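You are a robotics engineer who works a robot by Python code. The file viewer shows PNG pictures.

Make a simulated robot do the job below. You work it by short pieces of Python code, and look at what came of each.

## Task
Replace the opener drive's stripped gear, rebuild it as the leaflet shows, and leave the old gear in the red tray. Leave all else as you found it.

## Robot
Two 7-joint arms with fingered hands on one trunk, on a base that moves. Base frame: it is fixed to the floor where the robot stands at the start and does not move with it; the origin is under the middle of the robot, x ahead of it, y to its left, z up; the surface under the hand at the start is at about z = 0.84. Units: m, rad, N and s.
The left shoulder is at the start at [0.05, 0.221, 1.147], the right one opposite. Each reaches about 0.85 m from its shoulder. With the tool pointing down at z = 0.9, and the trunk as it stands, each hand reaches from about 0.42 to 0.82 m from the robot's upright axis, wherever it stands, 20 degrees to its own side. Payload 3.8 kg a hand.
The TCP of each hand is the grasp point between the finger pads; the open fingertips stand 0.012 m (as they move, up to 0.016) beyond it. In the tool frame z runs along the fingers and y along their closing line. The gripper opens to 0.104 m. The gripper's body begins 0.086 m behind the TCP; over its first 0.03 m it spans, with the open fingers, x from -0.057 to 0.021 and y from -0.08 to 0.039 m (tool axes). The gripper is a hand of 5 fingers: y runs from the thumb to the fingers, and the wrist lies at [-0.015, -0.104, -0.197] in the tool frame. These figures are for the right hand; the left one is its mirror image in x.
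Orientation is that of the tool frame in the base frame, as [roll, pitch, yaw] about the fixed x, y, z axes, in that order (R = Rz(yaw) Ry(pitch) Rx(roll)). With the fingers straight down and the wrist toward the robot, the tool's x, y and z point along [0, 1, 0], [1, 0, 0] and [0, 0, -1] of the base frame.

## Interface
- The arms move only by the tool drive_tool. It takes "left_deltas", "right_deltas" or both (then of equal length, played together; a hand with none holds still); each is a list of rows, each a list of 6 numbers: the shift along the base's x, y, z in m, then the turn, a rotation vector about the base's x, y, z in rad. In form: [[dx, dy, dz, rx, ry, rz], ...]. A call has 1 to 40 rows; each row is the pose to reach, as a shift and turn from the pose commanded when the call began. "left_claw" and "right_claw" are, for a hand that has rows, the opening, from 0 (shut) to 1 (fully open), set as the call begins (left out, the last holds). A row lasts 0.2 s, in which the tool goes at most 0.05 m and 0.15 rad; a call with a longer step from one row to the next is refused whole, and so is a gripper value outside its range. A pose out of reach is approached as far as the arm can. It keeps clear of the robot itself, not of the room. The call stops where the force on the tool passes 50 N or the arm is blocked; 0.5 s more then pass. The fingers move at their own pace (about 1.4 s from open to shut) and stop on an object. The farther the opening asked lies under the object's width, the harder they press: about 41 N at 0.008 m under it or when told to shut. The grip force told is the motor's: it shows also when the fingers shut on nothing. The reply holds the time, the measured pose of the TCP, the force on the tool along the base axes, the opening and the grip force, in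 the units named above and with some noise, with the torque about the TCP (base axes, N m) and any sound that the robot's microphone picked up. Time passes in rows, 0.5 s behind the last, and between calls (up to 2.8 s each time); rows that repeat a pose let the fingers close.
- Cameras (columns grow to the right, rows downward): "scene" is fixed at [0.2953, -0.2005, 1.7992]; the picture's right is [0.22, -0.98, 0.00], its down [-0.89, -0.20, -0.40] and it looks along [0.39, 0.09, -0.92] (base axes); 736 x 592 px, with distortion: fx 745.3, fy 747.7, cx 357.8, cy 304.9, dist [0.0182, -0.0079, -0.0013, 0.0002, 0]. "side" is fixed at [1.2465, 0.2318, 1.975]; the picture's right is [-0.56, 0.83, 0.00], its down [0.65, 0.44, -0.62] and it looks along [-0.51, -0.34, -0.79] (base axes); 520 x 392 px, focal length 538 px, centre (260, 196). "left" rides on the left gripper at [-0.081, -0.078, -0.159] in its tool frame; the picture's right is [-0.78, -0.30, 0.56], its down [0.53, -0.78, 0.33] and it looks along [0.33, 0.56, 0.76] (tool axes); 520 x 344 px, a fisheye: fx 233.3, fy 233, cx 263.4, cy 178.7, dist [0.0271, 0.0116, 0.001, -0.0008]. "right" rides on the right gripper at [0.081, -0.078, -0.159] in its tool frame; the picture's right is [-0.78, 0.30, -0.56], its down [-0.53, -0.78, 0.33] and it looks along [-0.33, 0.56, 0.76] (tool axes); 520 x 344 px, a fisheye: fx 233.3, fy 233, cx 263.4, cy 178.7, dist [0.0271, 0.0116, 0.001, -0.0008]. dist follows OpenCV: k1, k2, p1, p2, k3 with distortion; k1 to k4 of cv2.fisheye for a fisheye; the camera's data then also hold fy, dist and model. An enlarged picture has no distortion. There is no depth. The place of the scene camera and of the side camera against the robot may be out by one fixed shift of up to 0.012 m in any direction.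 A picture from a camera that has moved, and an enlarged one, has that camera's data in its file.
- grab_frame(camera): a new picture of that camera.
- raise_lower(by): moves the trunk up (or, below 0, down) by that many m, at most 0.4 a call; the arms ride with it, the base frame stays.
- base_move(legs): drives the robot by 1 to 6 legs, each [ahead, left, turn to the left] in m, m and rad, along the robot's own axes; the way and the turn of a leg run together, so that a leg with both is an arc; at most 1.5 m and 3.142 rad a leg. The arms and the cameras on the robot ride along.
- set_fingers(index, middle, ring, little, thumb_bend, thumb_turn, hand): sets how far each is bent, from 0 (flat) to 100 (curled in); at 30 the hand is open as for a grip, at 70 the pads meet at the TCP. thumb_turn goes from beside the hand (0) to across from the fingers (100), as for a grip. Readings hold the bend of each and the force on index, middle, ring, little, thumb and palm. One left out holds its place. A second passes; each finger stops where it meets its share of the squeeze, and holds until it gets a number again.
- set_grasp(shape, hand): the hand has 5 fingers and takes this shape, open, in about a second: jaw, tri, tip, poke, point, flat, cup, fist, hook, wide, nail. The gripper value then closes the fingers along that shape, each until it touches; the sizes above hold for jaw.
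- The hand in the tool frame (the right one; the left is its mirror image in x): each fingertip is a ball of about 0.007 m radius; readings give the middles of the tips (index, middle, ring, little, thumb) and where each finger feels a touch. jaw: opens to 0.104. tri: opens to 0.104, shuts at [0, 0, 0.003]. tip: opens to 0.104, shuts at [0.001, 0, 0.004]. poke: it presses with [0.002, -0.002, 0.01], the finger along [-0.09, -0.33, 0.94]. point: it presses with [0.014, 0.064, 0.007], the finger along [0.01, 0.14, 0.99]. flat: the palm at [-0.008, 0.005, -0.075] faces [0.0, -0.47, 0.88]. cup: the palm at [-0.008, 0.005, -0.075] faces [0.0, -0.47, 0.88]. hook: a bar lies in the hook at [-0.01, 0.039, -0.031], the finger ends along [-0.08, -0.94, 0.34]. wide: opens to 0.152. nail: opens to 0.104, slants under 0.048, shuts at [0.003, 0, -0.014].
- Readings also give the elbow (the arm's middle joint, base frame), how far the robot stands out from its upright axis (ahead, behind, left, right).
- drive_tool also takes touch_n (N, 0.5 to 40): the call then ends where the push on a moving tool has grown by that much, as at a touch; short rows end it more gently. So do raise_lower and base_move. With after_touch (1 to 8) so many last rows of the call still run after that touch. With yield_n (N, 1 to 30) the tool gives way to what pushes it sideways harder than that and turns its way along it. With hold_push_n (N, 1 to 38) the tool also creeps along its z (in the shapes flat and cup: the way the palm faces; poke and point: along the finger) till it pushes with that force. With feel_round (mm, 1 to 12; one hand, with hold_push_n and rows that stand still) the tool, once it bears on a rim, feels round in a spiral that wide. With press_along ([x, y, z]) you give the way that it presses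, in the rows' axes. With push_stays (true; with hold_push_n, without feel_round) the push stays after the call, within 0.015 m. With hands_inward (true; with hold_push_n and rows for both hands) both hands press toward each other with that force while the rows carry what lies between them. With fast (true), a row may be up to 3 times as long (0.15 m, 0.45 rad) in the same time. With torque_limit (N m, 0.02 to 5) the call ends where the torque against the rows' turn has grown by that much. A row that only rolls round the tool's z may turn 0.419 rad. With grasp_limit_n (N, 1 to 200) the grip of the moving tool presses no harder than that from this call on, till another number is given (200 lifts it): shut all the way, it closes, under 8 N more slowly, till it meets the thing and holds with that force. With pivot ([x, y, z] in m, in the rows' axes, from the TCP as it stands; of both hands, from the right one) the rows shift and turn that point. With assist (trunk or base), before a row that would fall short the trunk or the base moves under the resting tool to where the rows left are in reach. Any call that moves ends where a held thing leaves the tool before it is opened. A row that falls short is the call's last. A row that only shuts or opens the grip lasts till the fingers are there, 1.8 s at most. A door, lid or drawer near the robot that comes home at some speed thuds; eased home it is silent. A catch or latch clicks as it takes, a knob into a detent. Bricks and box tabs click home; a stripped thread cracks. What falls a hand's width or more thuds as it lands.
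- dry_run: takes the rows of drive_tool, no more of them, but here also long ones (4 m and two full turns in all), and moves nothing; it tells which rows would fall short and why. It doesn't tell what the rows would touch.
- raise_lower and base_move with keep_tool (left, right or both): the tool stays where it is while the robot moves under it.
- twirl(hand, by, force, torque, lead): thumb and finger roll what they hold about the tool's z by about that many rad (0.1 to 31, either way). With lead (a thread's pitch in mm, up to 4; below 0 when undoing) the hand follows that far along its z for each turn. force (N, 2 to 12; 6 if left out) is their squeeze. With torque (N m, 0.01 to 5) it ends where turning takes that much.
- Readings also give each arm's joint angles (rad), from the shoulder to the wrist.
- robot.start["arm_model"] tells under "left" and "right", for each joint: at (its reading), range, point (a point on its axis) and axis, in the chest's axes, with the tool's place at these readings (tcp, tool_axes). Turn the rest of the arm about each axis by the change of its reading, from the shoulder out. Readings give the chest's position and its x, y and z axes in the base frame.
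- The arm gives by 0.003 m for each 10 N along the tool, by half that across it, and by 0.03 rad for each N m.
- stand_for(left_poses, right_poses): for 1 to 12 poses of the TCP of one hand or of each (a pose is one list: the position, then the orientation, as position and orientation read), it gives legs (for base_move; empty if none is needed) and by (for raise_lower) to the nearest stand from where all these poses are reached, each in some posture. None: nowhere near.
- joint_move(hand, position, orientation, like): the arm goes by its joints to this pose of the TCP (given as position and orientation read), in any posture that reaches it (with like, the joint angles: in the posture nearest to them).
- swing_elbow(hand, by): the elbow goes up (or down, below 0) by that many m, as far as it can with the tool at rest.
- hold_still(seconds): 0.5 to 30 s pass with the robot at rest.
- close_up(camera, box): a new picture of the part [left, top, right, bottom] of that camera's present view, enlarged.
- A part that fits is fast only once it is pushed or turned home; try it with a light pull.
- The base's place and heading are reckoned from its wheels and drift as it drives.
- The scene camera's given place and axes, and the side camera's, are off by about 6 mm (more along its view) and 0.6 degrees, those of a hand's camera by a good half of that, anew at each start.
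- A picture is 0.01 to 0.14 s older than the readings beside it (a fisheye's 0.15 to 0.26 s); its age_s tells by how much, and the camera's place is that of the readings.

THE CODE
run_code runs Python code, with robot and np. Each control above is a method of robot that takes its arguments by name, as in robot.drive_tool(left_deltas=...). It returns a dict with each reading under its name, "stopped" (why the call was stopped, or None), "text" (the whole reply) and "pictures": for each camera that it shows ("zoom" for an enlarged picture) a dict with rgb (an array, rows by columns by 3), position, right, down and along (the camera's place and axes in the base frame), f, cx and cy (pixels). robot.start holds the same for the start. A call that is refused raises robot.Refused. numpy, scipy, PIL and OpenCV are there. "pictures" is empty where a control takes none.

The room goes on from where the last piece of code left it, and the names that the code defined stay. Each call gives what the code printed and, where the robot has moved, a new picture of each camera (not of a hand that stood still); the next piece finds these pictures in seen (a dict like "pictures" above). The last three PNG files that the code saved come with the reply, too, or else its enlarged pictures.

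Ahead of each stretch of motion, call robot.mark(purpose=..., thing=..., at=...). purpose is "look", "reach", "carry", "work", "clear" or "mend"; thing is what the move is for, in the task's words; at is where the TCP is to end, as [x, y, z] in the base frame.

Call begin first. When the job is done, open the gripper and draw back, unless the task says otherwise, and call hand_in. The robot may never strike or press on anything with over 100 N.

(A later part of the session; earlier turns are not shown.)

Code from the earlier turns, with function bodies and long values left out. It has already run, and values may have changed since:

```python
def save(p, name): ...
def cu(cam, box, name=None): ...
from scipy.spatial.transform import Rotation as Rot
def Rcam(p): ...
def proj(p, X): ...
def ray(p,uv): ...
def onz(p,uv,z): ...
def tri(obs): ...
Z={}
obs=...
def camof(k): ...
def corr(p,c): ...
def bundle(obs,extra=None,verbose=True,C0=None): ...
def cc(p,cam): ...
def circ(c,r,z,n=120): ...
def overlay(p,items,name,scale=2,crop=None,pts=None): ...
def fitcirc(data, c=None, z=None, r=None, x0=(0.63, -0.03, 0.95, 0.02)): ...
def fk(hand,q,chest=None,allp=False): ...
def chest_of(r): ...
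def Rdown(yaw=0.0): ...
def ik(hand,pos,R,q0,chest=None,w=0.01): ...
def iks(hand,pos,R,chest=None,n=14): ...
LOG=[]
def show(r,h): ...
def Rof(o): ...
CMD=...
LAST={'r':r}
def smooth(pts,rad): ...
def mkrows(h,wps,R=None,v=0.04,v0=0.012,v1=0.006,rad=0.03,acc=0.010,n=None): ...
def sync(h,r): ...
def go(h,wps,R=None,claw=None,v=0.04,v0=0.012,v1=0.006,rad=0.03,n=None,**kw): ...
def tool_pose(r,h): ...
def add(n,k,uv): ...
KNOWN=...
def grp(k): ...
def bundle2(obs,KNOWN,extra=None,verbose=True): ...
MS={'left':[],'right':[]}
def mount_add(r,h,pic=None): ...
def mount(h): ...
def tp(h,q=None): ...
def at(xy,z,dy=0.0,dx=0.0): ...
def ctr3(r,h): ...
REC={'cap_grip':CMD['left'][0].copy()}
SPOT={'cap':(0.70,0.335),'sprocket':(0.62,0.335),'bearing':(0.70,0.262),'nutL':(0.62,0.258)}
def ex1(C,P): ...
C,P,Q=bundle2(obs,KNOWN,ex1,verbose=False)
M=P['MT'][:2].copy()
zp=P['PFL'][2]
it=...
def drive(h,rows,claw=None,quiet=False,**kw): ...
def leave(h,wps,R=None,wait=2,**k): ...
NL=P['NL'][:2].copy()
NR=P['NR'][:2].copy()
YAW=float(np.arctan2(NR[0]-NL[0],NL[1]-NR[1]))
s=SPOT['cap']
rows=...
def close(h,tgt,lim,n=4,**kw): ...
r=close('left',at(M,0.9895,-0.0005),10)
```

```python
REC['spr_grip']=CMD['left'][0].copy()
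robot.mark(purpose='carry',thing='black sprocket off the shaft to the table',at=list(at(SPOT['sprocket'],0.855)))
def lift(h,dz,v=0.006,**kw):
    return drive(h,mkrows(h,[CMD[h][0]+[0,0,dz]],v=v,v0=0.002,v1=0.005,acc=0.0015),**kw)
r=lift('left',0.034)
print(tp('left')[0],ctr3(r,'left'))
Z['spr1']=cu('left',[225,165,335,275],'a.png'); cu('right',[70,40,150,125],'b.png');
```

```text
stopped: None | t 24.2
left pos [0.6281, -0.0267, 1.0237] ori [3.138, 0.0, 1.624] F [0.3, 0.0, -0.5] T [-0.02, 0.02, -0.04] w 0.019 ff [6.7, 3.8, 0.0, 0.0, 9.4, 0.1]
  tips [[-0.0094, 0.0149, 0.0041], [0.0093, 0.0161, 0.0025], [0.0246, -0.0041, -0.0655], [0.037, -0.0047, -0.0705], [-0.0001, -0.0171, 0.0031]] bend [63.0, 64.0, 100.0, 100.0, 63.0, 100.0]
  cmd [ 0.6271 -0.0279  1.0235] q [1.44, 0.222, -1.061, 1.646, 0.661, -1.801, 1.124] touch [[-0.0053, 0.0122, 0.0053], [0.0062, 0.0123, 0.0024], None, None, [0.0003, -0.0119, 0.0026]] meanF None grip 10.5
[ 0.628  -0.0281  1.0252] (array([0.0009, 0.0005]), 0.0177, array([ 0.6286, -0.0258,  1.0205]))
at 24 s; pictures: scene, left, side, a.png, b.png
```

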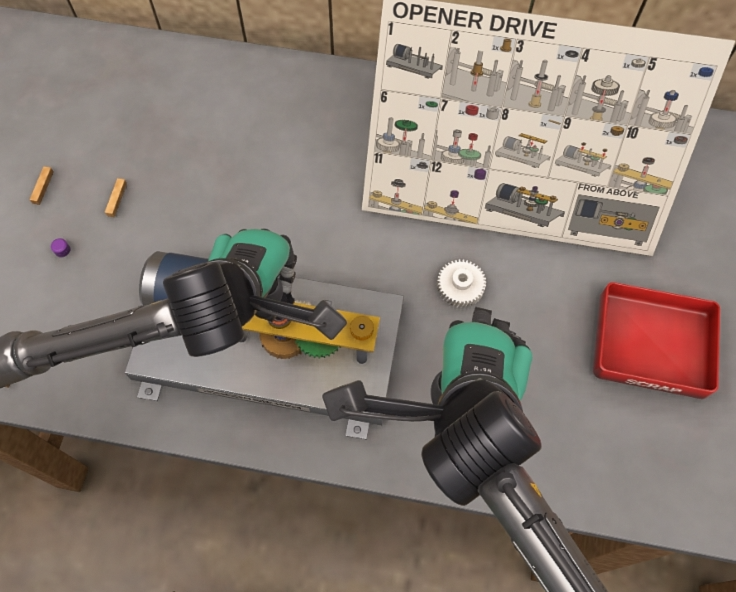

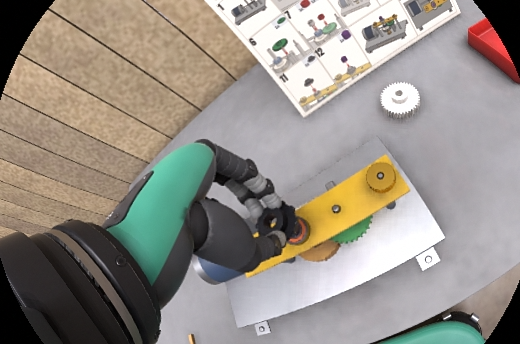

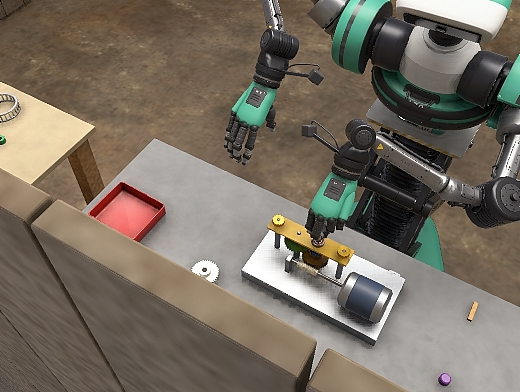

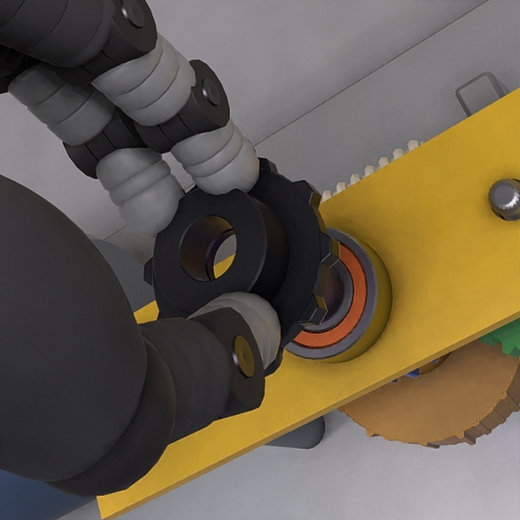

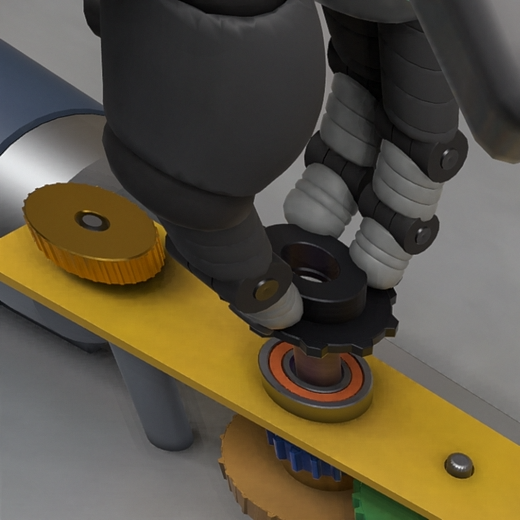

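```python
def touchdown(h,depth,step=0.002,f=2.5,**kw):
    return drive(h,[[0,0,-float(z),0,0,0] for z in np.arange(step,depth+1e-6,step)],touch_n=f,**kw)
s=SPOT['sprocket']
r=go('left',[at((0.625,0.20),1.028),at(s,0.96),at(s,0.861)],rad=0.07,v1=0.003,quiet=True)
r=touchdown('left',0.012)
print(tp('left')[0],ctr3(r,'left'))
Z['spr2']=cu('left',[225,165,335,275],'a.png'); Z['r9']=cu('right',[85,65,140,125],'b.png'); Z['sc11']=cu('scene',[218,265,340,363],'c.png')
```

```text
stopped: stopped in row 5 (left hand): the force on the tool changed by as much as was asked; the commanded pose now lies on the row's line, as far along as the tool got | t 29.2
left pos [0.6198, 0.3345, 0.856] ori [-3.141, 0.001, 1.626] F [0.0, 0.3, 2.0] T [0.03, -0.05, -0.01] w 0.0178 ff [7.2, 3.9, 0.1, 0.1, 8.7, 0.1]
  tips [[-0.0094, 0.0149, 0.0041], [0.0093, 0.0161, 0.0025], [0.0246, -0.0041, -0.0655], [0.037, -0.0047, -0.0705], [-0.0014, -0.0165, 0.0035]] bend [63.0, 64.0, 100.0, 100.0, 63.0, 100.0]
  cmd [0.62  0.335 0.856] q [0.81, 1.225, -0.801, 1.878, 0.88, -1.038, 0.712] touch [[-0.0071, 0.0118, 0.0059], [0.0057, 0.0113, 0.004], None, None, [-0.0005, -0.0122, 0.0034]] meanF None grip 9.6
[0.6196 0.3344 0.8567] (array([0.0009, 0.0008]), 0.0175, array([0.6206, 0.3354, 0.8526]))
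at 29 s; pictures: scene, left, side, a.png, b.png, c.png
```

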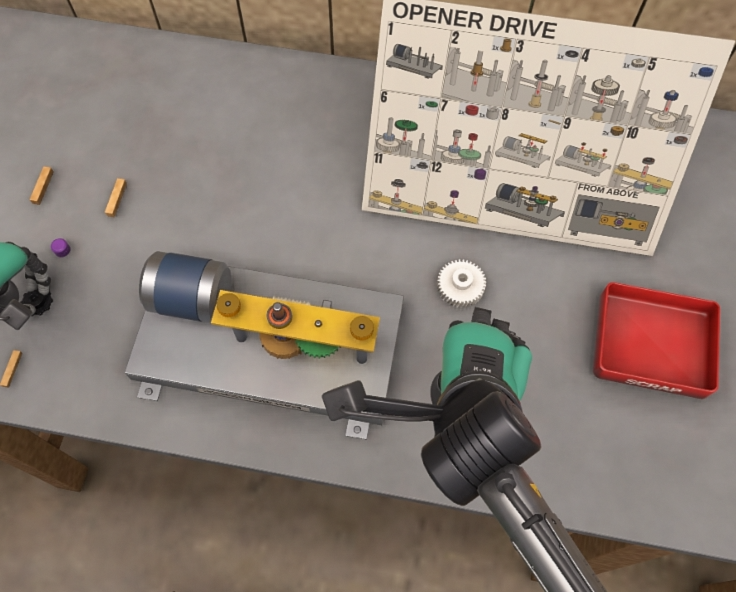

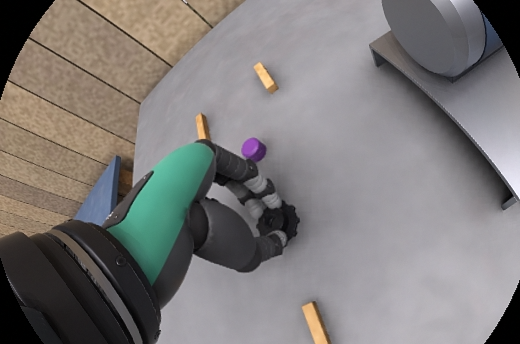

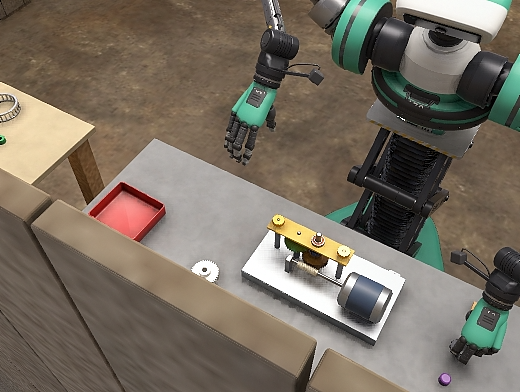

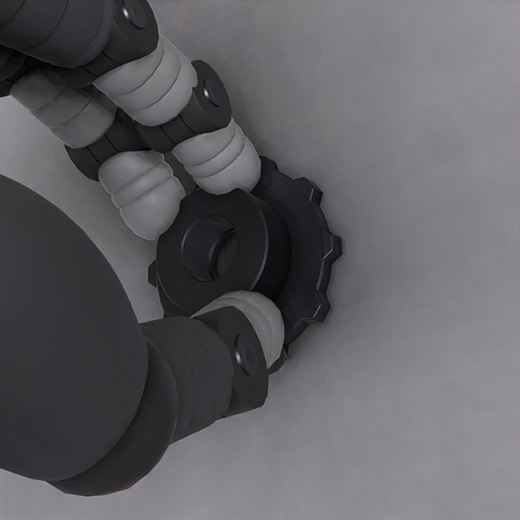

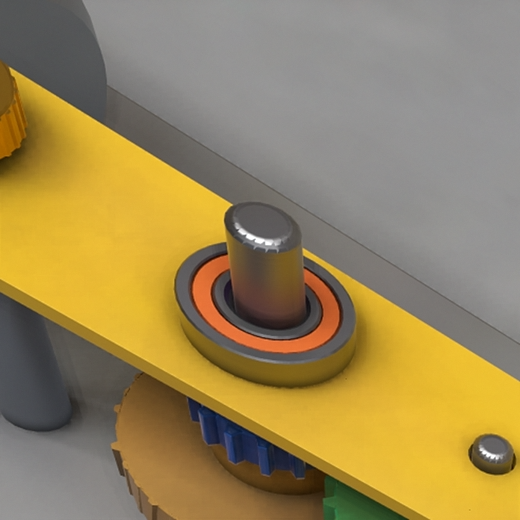

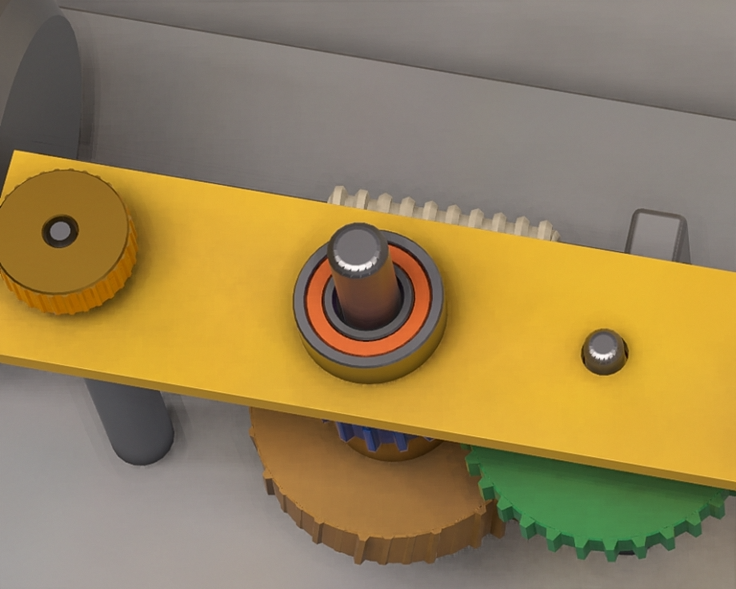

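```python
REC['spr_park']=CMD['left'][0].copy()
def Rlean(yaw,th=-0.035): return Rot.from_euler('z',yaw).as_matrix()@Rot.from_euler('y',th).as_matrix()@Rdown(0)
s=SPOT['sprocket']
robot.mark(purpose='reach',thing='bearing',at=list(at(M,0.9752)))
rows=leave('left',[at(s,0.96),at((0.625,0.20),1.03),at(M,1.028,-0.001),at(M,0.979,-0.001)],R=Rlean(YAW),rad=[0.07,0.07,0.02],v0=0.008,v1=0.002)
r=drive('left',rows,claw=0.040)
print(tp('left')[0])
Z['t']=cu('left',[225,165,335,275],'a.png'); cu('right',[70,40,150,125],'b.png'); Z['sc12']=cu('scene',[0,230,122,328],'c.png')
```

```text
stopped: None | t 34.2
left pos [0.6258, -0.0281, 0.9792] ori [3.11, 0.001, 1.622] F [0.3, 0.2, -0.2] T [0.01, 0.0, 0.03] w 0.0394 ff [0.1, 0.0, 0.0, 0.2, 0.0, 0.0]
  tips [[-0.0089, 0.0273, 0.0036], [0.0097, 0.0268, 0.0038], [0.0249, -0.0064, -0.0553], [0.0359, -0.0082, -0.0618], [-0.0008, -0.0281, 0.0033]] bend [54.0, 55.0, 95.0, 96.0, 55.0, 100.0]
  cmd [ 0.6266 -0.0279  0.979 ] q [1.354, 0.262, -1.114, 1.703, 0.585, -1.737, 1.162] touch None meanF None grip 0.0
[ 0.6253 -0.0284  0.979 ]
at 34 s; pictures: scene, left, side, a.png, b.png, c.png
```

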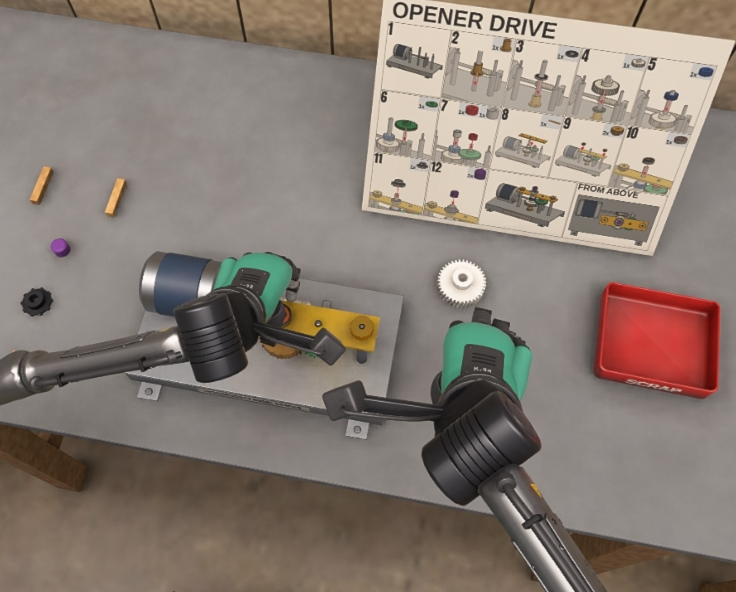

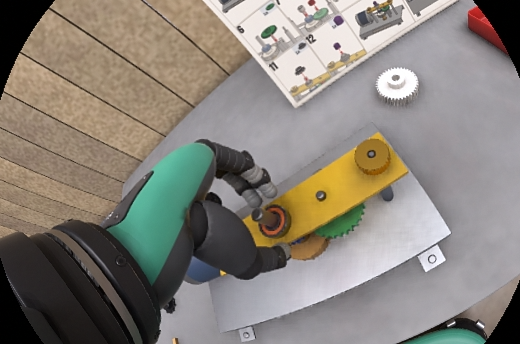

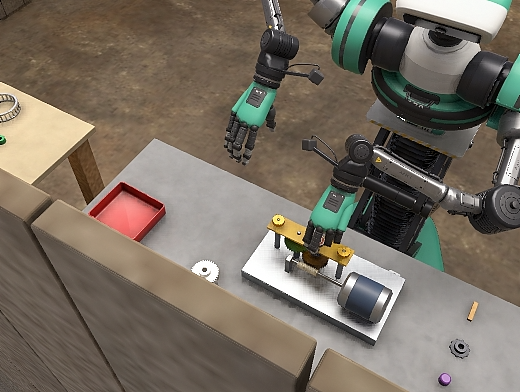

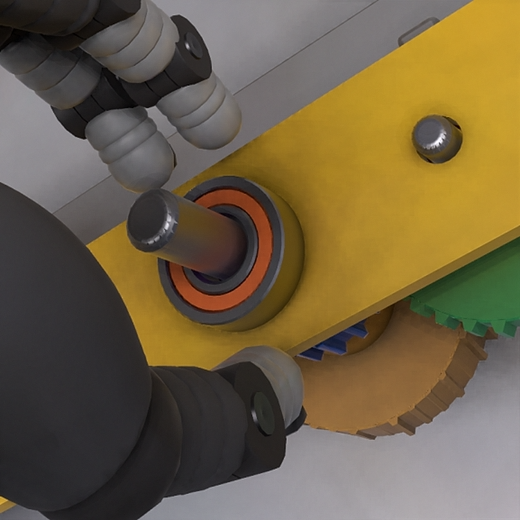

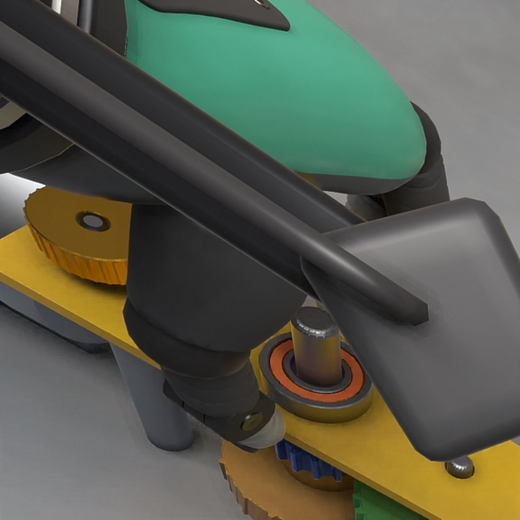

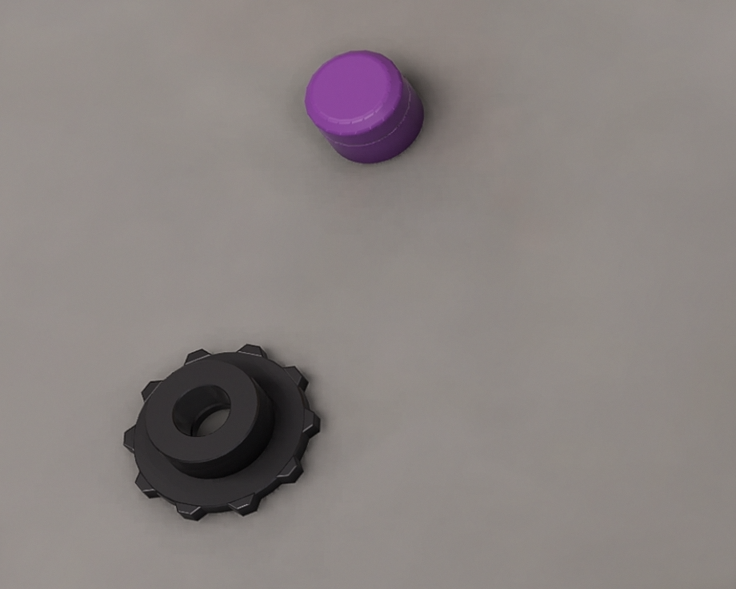

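```python
r=close('left',at(M,0.9753,-0.0003),10)
mount_add(r,'left'); print(tp('left')[0],ctr3(r,'left'))
Z['brg0']=cu('left',[225,165,335,275],'a.png'); cu('side',[278,195,365,260],'b.png');
```

```text
stopped: None | t 35.7
left pos [0.6264, -0.0275, 0.9775] ori [3.109, 0.002, 1.622] F [-0.2, -0.1, 3.5] T [0.0, -0.02, 0.02] w 0.0234 ff [6.7, 4.2, 0.0, 0.0, 10.0, 0.0]
  tips [[-0.0089, 0.0187, 0.0042], [0.0071, 0.0178, 0.0034], [0.0252, -0.0064, -0.0604], [0.0365, -0.0076, -0.0653], [-0.0004, -0.0198, 0.0036]] bend [61.0, 62.0, 98.0, 99.0, 61.0, 100.0]
  cmd [ 0.6273 -0.0279  0.9753] q [1.351, 0.26, -1.117, 1.696, 0.578, -1.728, 1.162] touch [[-0.008, 0.0153, 0.0071], [0.0071, 0.0144, 0.0026], None, None, [0.0, -0.0153, 0.0056]] meanF [0.22, -0.14, 3.14] grip 10.1
[ 0.6269 -0.0291  0.9763] (array([-0.0019,  0.0001]), 0.0199, array([ 0.6267, -0.0294,  0.9738]))
at 36 s; pictures: scene, left, side, a.png, b.png
```

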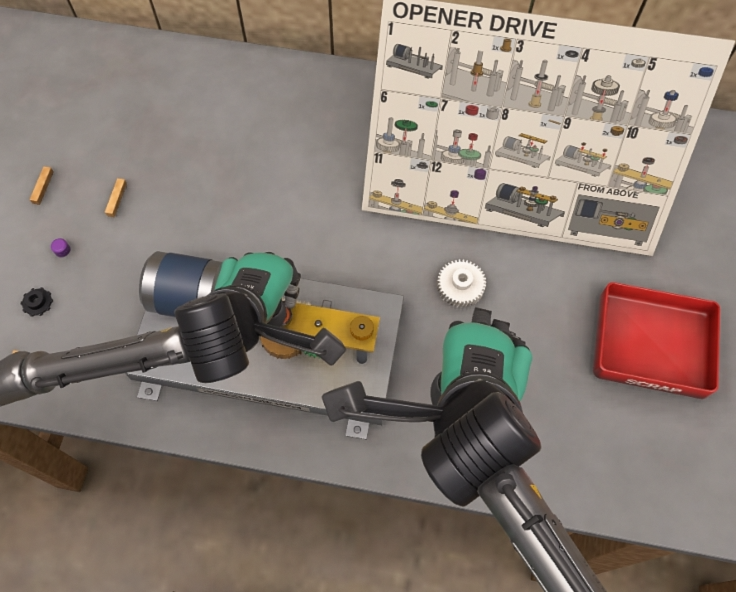

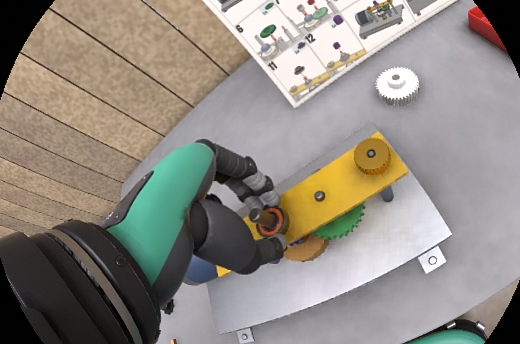

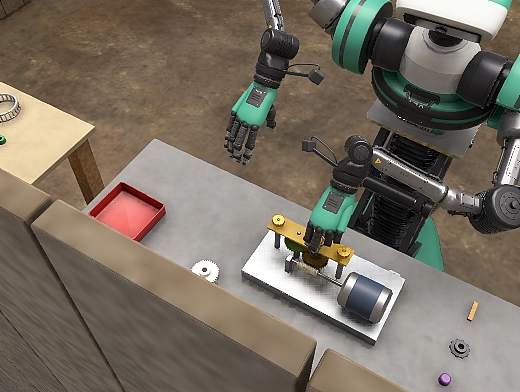

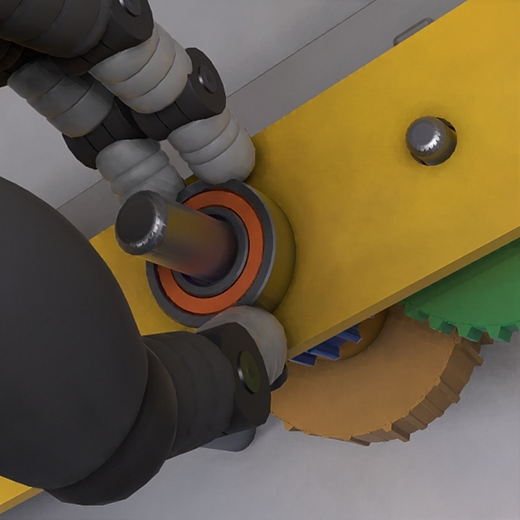

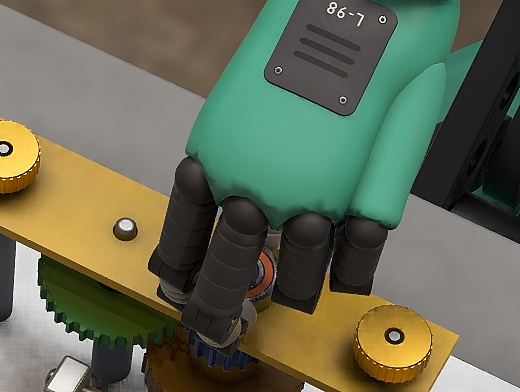

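```python
REC['brg_grip']=np.array([0.6273,-0.0279,0.9765])
robot.mark(purpose='carry',thing='bearing off the shaft to the table',at=list(at(SPOT['bearing'],0.852)))
r=lift('left',0.018,v=0.005)
print(tp('left')[0],ctr3(r,'left'))
Z['brg1']=cu('left',[225,165,335,275],'a.png'); cu('right',[70,40,150,125],'b.png');
```

```text
stopped: None | t 37.1
left pos [0.6266, -0.0273, 0.9935] ori [3.11, -0.001, 1.621] F [1.1, -1.4, -0.2] T [0.03, -0.02, 0.01] w 0.0222 ff [3.8, 3.4, 0.1, 0.0, 6.1, 0.1]
  tips [[-0.0089, 0.0187, 0.0042], [0.0092, 0.0194, 0.0038], [0.0255, -0.0051, -0.0648], [0.037, -0.0058, -0.0704], [-0.0007, -0.02, 0.003]] bend [61.0, 61.0, 100.0, 100.0, 62.0, 100.0]
  cmd [ 0.6273 -0.0279  0.9933] q [1.375, 0.25, -1.094, 1.695, 0.599, -1.759, 1.148] touch [[-0.006, 0.0155, 0.0039], [0.0074, 0.014, 0.0042], None, None, [-0.0008, -0.0138, 0.003]] meanF None grip 7.1
[ 0.6266 -0.0284  0.9946] (array([0.0009, 0.0006]), 0.0206, array([ 0.6272, -0.0264,  0.9899]))
at 37 s; pictures: scene, left, side, a.png, b.png
```

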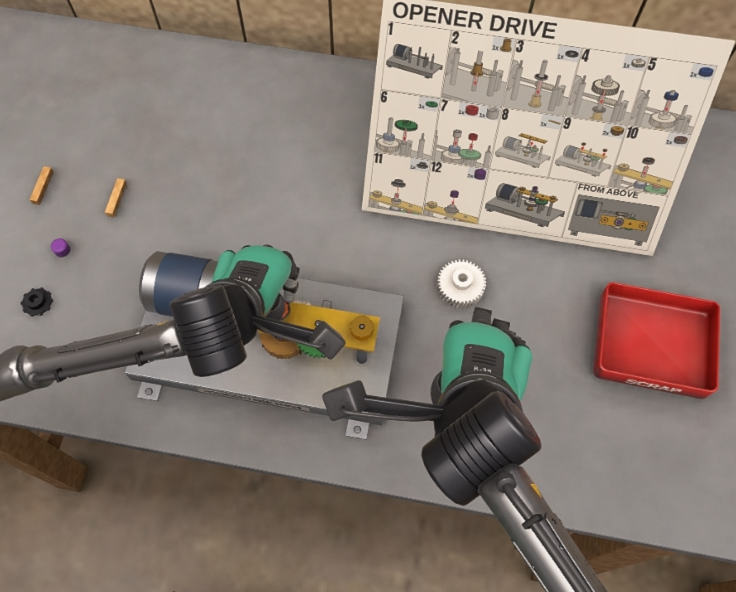

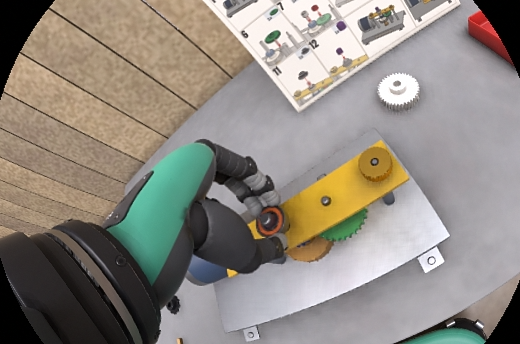

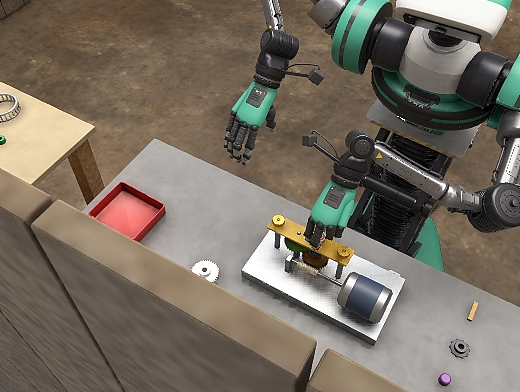

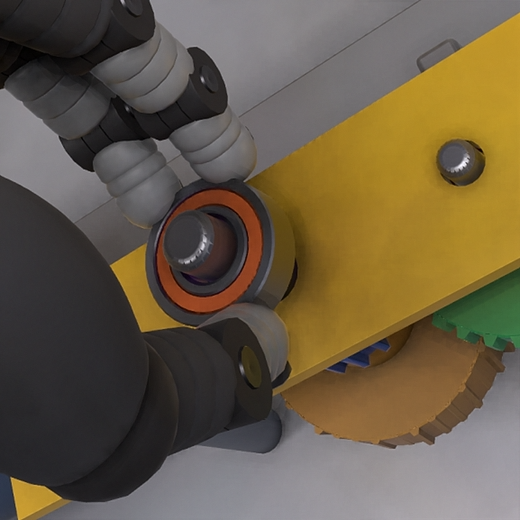

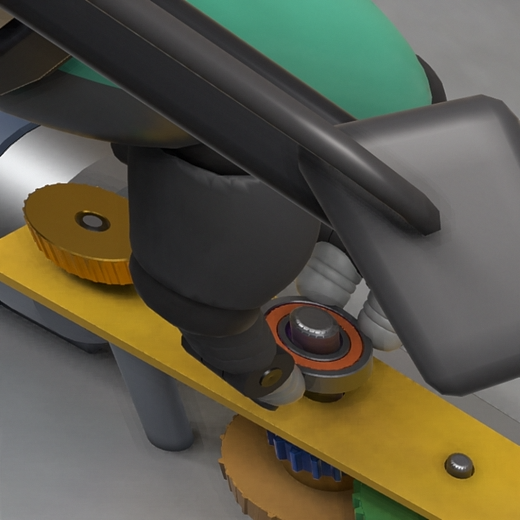

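```python
r=drive('left',mkrows('left',[CMD['left'][0]+[0,0,0.028]],v=0.008,v0=0.005,v1=0.008,acc=0.002))
Z['brg2']=cu('left',[225,165,335,275],'a.png')
ff=r['left_finger forces']
if r['stopped'] is None and ff[4]>3 and ctr3(r,'left')[1]>0.0195:
    s=SPOT['bearing']
    r=go('left',[at((0.66,0.20),1.025),at(s,0.95),at(s,0.858)],rad=0.06,v=0.035,v1=0.003,quiet=True)
    r=touchdown('left',0.012)
    print(tp('left')[0],ctr3(r,'left'))
    Z['brg3']=cu('left',[225,165,335,275],'b.png'); Z['sc13']=cu('scene',[190,265,312,363],'c.png')
```

```text
stopped: None | t 38.6
left pos [0.6268, -0.0277, 1.0212] ori [3.109, 0.001, 1.62] F [0.1, 0.1, -1.1] T [0.0, 0.0, 0.0] w 0.0229 ff [3.4, 4.3, 0.1, 0.0, 6.8, 0.1]
  tips [[-0.0089, 0.0187, 0.0042], [0.0081, 0.0183, 0.0041], [0.0243, -0.0035, -0.0648], [0.037, -0.0058, -0.0704], [0.0013, -0.0196, 0.0033]] bend [61.0, 61.0, 100.0, 100.0, 61.0, 100.0]
  cmd [ 0.6273 -0.0279  1.0213] q [1.419, 0.229, -1.058, 1.676, 0.627, -1.798, 1.124] touch [[-0.007, 0.0142, 0.0031], [0.0073, 0.0136, 0.0028], None, None, [0.0001, -0.014, 0.0026]] meanF None grip 7.2
stopped: stopped in row 5 (left hand): the force on the tool changed by as much as was asked; the commanded pose now lies on the row's line, as far along as the tool got | t 43.4
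left pos [0.7001, 0.2618, 0.8523] ori [3.112, 0.0, 1.619] F [-0.4, 0.0, 0.9] T [-0.02, 0.01, -0.01] w 0.0224 ff [5.1, 5.1, 0.0, 0.0, 10.2, 0.0]
  tips [[-0.0089, 0.0187, 0.0042], [0.0087, 0.0192, 0.0026], [0.0243, -0.0035, -0.0648], [0.037, -0.0058, -0.0704], [0.0002, -0.0191, 0.0025]] bend [61.0, 62.0, 100.0, 100.0, 61.0, 100.0]
  cmd [0.7    0.262  0.8523] q [1.0, 0.859, -0.894, 1.616, 0.717, -1.138, 0.698] touch [[-0.0055, 0.0157, 0.0044], [0.0066, 0.014, 0.0023], None, None, [-0.0015, -0.0149, 0.0045]] meanF None grip 10.1
[0.6991 0.2618 0.8524] (array([0.0004, 0.0009]), 0.02, array([0.7011, 0.2623, 0.8492]))
at 43 s; pictures: scene, left, side, a.png, b.png, c.png
```

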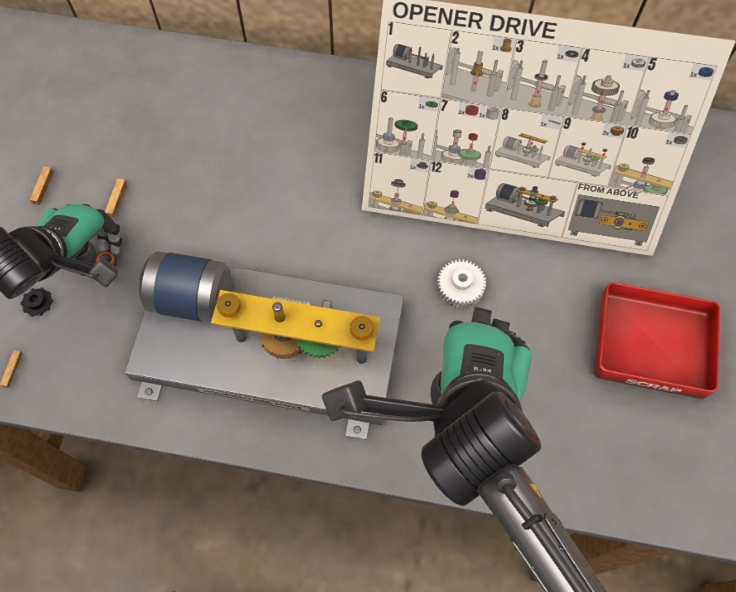

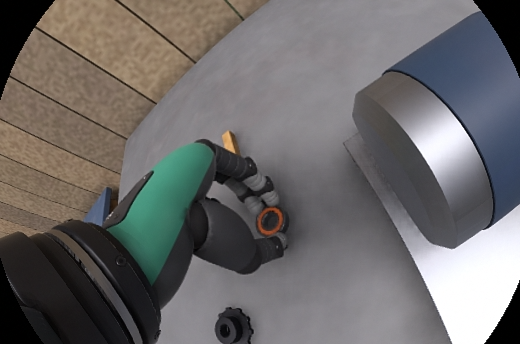

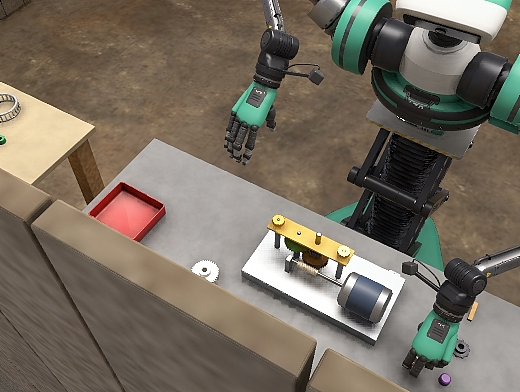

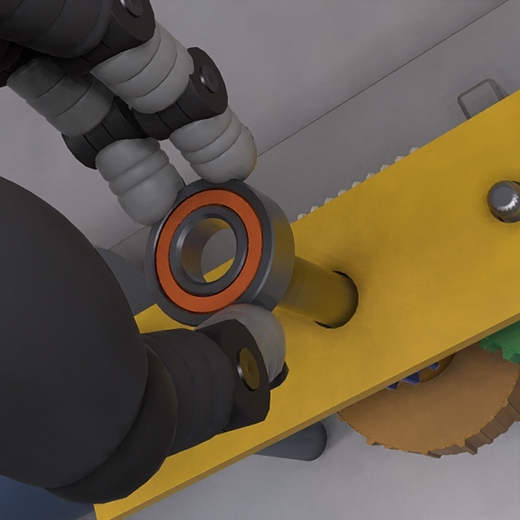

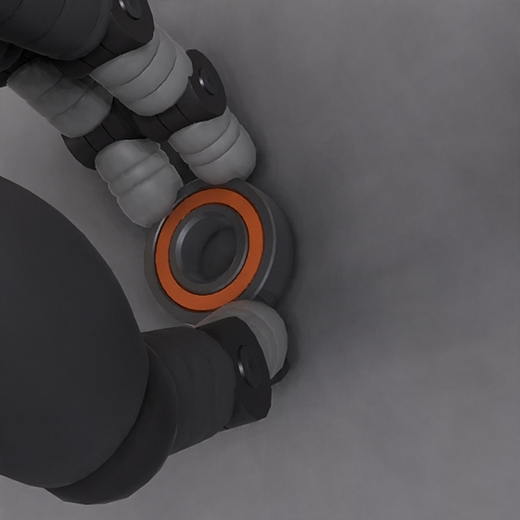

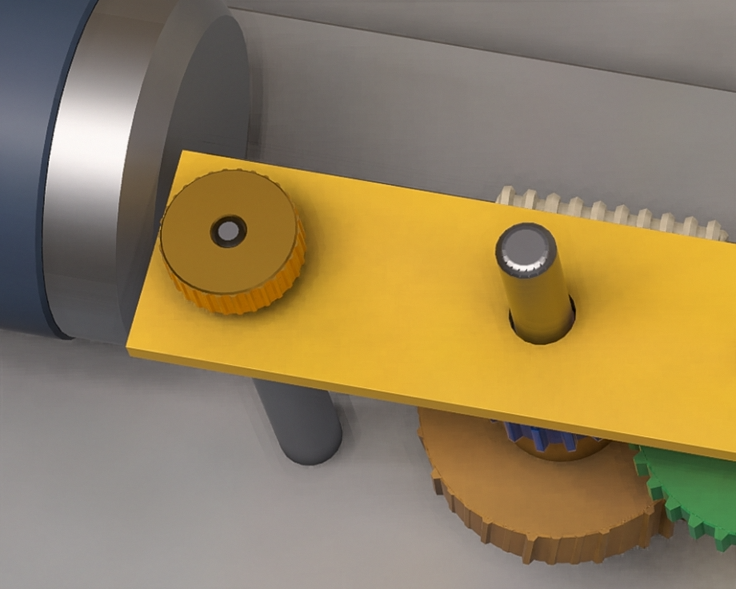

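```python
REC['brg_park']=CMD['left'][0].copy()
s=SPOT['bearing']
robot.mark(purpose='reach',thing='left thumb nut',at=list(at(NL,0.9785)))
rows=leave('left',[at(s,0.95),at((0.66,0.19),1.02),at(NL,1.018)],R=Rdown(YAW),rad=[0.06,0.06],v0=0.008,v1=0.006)
r=drive('left',rows,claw=0.045,quiet=True)
r=robot.set_grasp(shape='tip',hand='left'); LOG.append(r); show(r,'left')
print(tp('left')[0])
Z['t']=cu('left',[225,135,365,295],'a.png'); cu('scene',[30,200,152,298],'b.png'); cu('scene',[505,40,565,100],'c.png');
```

```text
stopped: None | t 48.5
left pos [0.6242, 0.034, 1.0185] ori [-3.141, -0.001, 1.619] F [-0.6, -0.2, 0.3] T [-0.01, -0.04, 0.01] w 0.103 ff [0.0, 0.0, 0.1, 0.1, 0.1, 0.0]
  tips [[-0.0006, 0.0579, 0.0032], [0.0084, -0.0026, -0.0436], [0.0252, -0.0067, -0.0567], [0.0376, -0.0069, -0.0621], [-0.0002, -0.0589, 0.0027]] bend [31.0, 91.0, 95.0, 96.0, 33.0, 97.0]
[0.6245 0.0342 1.0181]
at 49 s; pictures: scene, left, side, a.png, b.png, c.png
```

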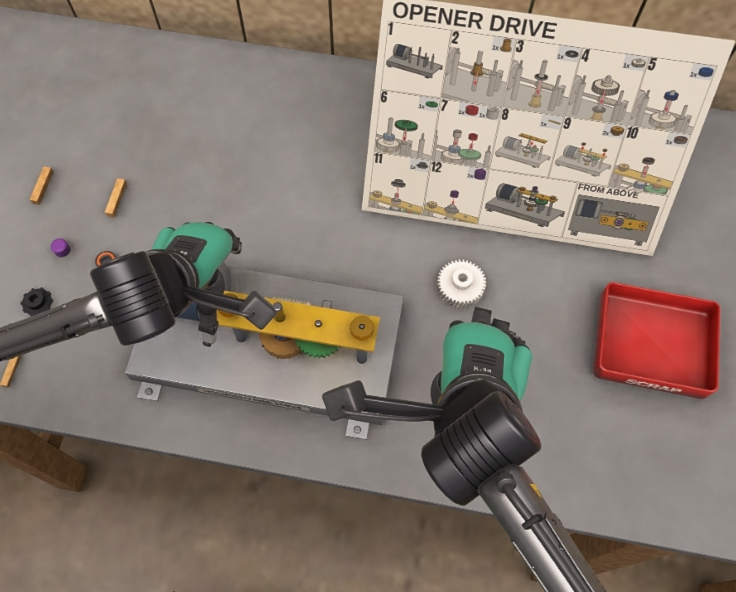

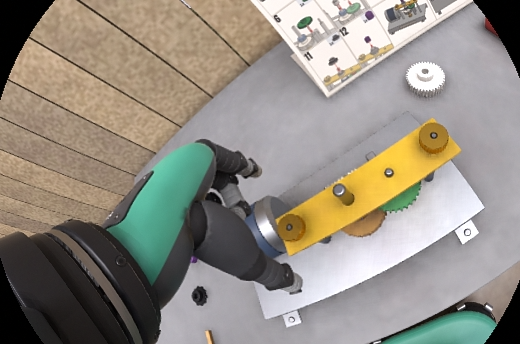

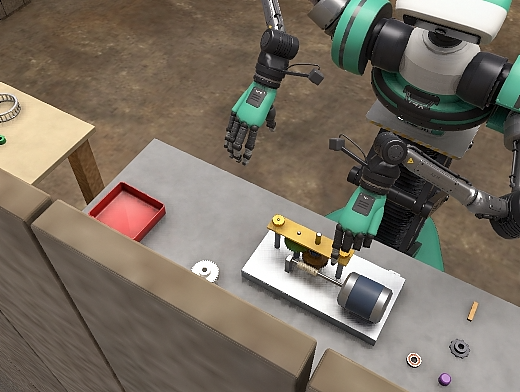

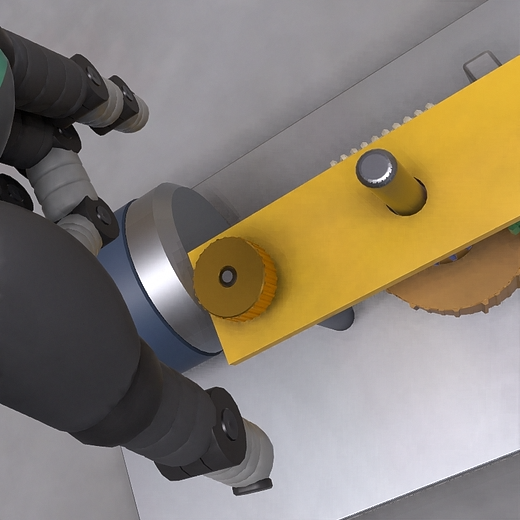

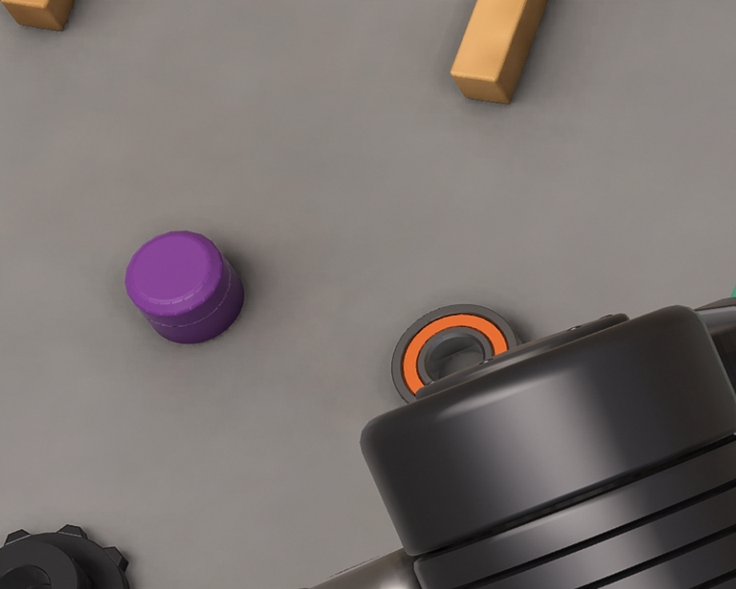

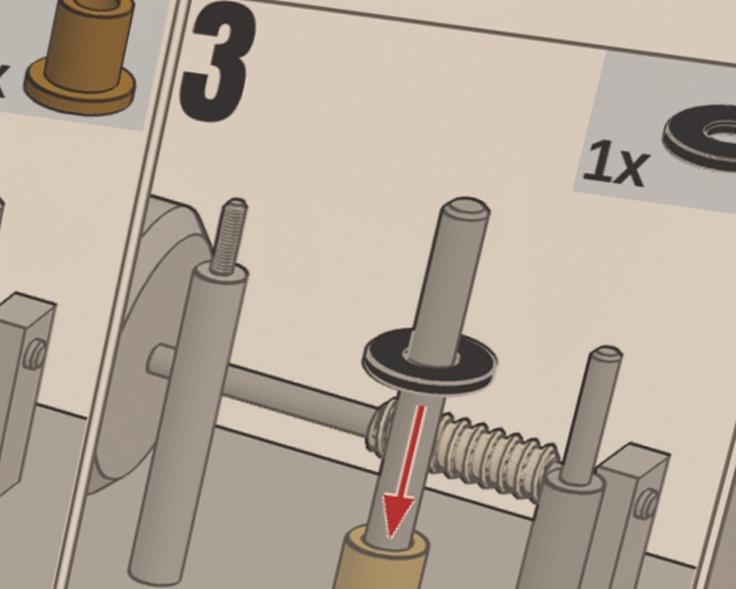

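```python
mount_add(r,'left')
q=cc(Z['t'],'left')
print(onz(q,(227,275),P['NL'][2]),P['NL'], onz(q,(375,165),P['MT'][2]),P['MT'])
r=go('left',[at(NL,0.979,0.0005,0.0005)],claw=0.040,v=0.008,v0=0.005,v1=0.003)
print(tp('left')[0])
Z['nl0']=cu('left',[225,165,335,275],'a.png'); cu('side',[300,205,387,270],'b.png');
```

```text
[0.6253 0.0349 0.9795] [0.6243 0.0341 0.9795] [ 0.6284 -0.0273  0.9965] [ 0.6276 -0.0278  0.9965]
stopped: None | t 50.3
left pos [0.6246, 0.0355, 0.9787] ori [-3.139, 0.001, 1.619] F [0.1, -0.1, -0.4] T [0.0, -0.03, 0.0] w 0.0365 ff [0.0, 0.0, 0.0, 0.1, 0.1, 0.1]
  tips [[-0.0009, 0.0237, 0.0042], [0.0093, -0.0047, -0.0479], [0.0252, -0.0067, -0.0567], [0.0351, -0.0082, -0.0619], [-0.0012, -0.0251, 0.0029]] bend [57.0, 94.0, 95.0, 96.0, 56.0, 100.0]
  cmd [0.6248 0.0346 0.979 ] q [1.306, 0.426, -1.028, 1.813, 0.649, -1.738, 1.082] touch None meanF None grip 0.0
[0.6272 0.0353 0.9789]
at 50 s; pictures: scene, left, side, a.png, b.png
```

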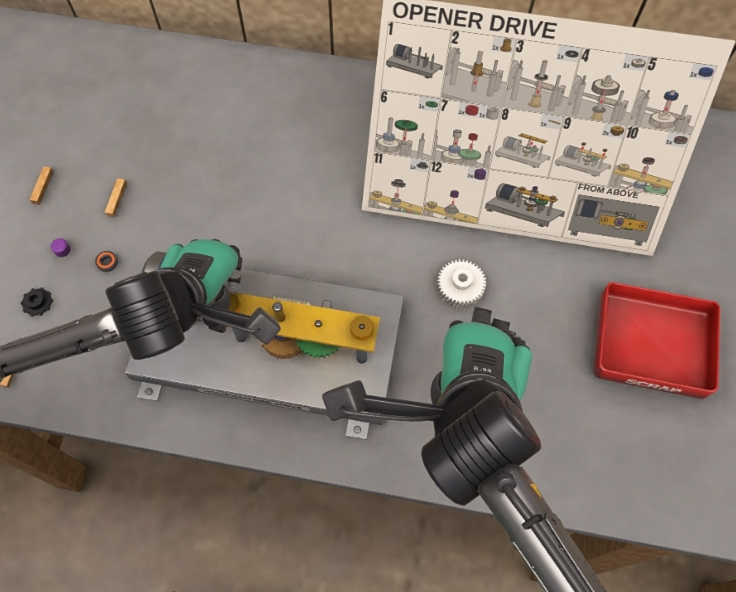

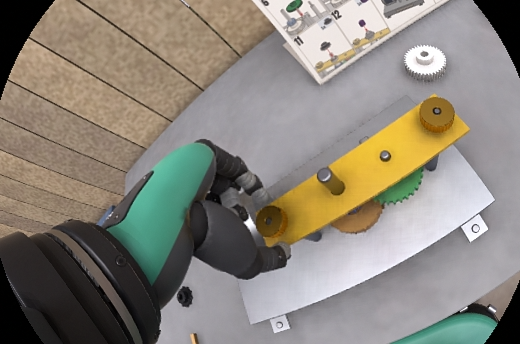

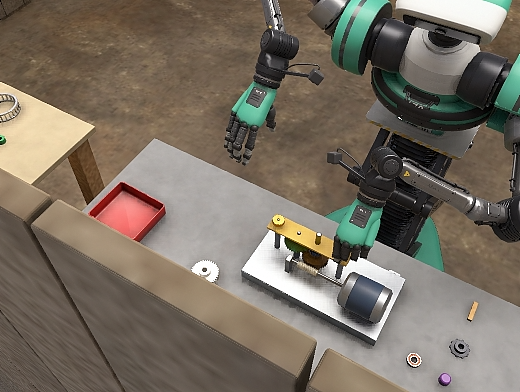

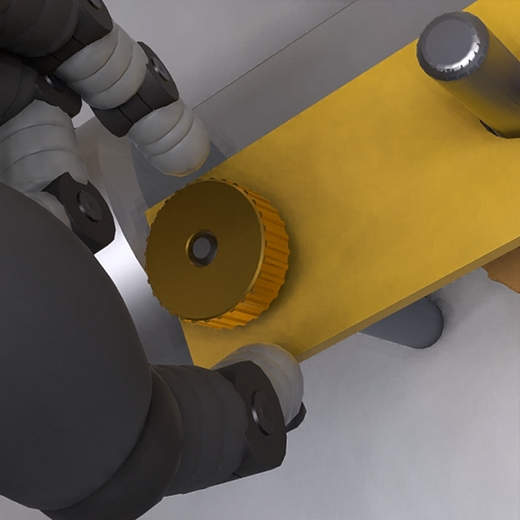

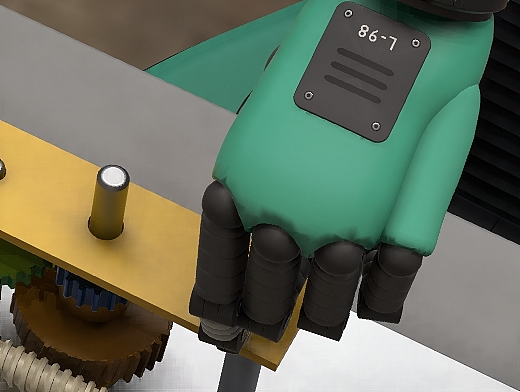

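```python
def toolcam(h,pic):
    # the picture's camera expressed in the tool frame (fixed mount, corrected)
    t,Rm=mount(h); q=dict(pic); q['position']=t; q['right'],q['down'],q['along']=Rm
    return corr(q,C[h])
def intool(h,pic,uv,z): return onz(toolcam(h,pic),uv,z)
q=cc(Z['nl0'],'left')
print(onz(q,(203,247),P['NL'][2]), onz(q,(449,43),P['MT'][2]))
print(intool('left',Z['nl0'],(203,247),-0.0008), mount('left')[0], np.std([m[0] for m in MS['left']],0))
print(tp('left',Z['nl0'])[0], Rot.from_matrix(tp('left',Z['nl0'])[1]).as_euler('xyz'), r['chest position'], r['chest axes'])
print(fk('left',r['left_joint angles'],chest_of(r))[0])
for x in LOG[-6:]: print(x['chest position'],x['chest axes'][0], fk('left',x['left_joint angles'],chest_of(x))[0]-x['left_position'])
```

```text
[0.6266 0.0352 0.9795] [ 0.6297 -0.0263  0.9965]
[-0.0002 -0.0008 -0.0008] [-0.0795 -0.0778 -0.1586] [0.0008 0.0004 0.0009]
[0.6272 0.0353 0.9789] [-3.1399 -0.0009  1.62  ] [0.0908, 0.0013, 1.15] [[0.9898, -0.001, -0.1423], [0.001, 1.0, 0.0001], [0.1423, -0.0002, 0.9898]]
[0.6253 0.0354 0.9784]
[0.0893, 0.0002, 1.1537] [0.9901, -0.001, -0.1403] [-0.001  -0.0006  0.0006]
[0.0898, -0.0008, 1.1502] [0.9899, -0.001, -0.1417] [-0.0006 -0.0013 -0.0005]
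[0.0896, -0.0009, 1.1502] [0.9899, -0.0009, -0.1415] [-0.0018 -0.0022 -0.0012]
[0.0909, 0.0011, 1.15] [0.9898, -0.0009, -0.1423] [-0.0007  0.0002 -0.0012]
[0.0908, 0.0014, 1.15] [0.9898, -0.001, -0.1423] [-0.0001  0.0014 -0.0019]
[0.0908, 0.0013, 1.15] [0.9898, -0.001, -0.1423] [ 0.0007 -0.0001 -0.0003]
at 50 s; pictures: none, as the robot has not moved
```

```python
def rest(r): return [l for l in r['text'].split('\n') if not any(l.startswith(x) for x in ('left_','right_','t:','trunk travel','robot x','stands out','chest','left joints','right joints'))]
robot.mark(purpose='work',thing='unscrew the left thumb nut',at=list(at(NL,0.99)))
r=robot.twirl(hand='left',by=-6.28,force=8,lead=-1.5); LOG.append(r); show(r,'left'); print(rest(r))
Z['nl1']=cu('left',[225,165,335,275],'a.png'); cu('right',[45,45,110,115],'b.png');
```

```text
stopped: None | t 84.7
left pos [0.6244, 0.0346, 0.9829] ori [-3.136, 0.007, 1.615] F [-0.2, 0.3, -0.2] T [0.01, 0.0, -0.02] w 0.0321 ff [0.0, 0.0, 0.1, 0.0, 0.1, 0.0]
  tips [[0.0, 0.023, 0.0035], [0.0079, -0.0038, -0.0472], [0.0252, -0.0067, -0.0567], [0.0351, -0.0082, -0.0619], [-0.0004, -0.0242, 0.0026]] bend [57.0, 93.0, 95.0, 96.0, 58.0, 100.0]
['fingers rolled: -6.283', 'strokes: 4']
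at 85 s; pictures: scene, left, side, a.png, b.png
```

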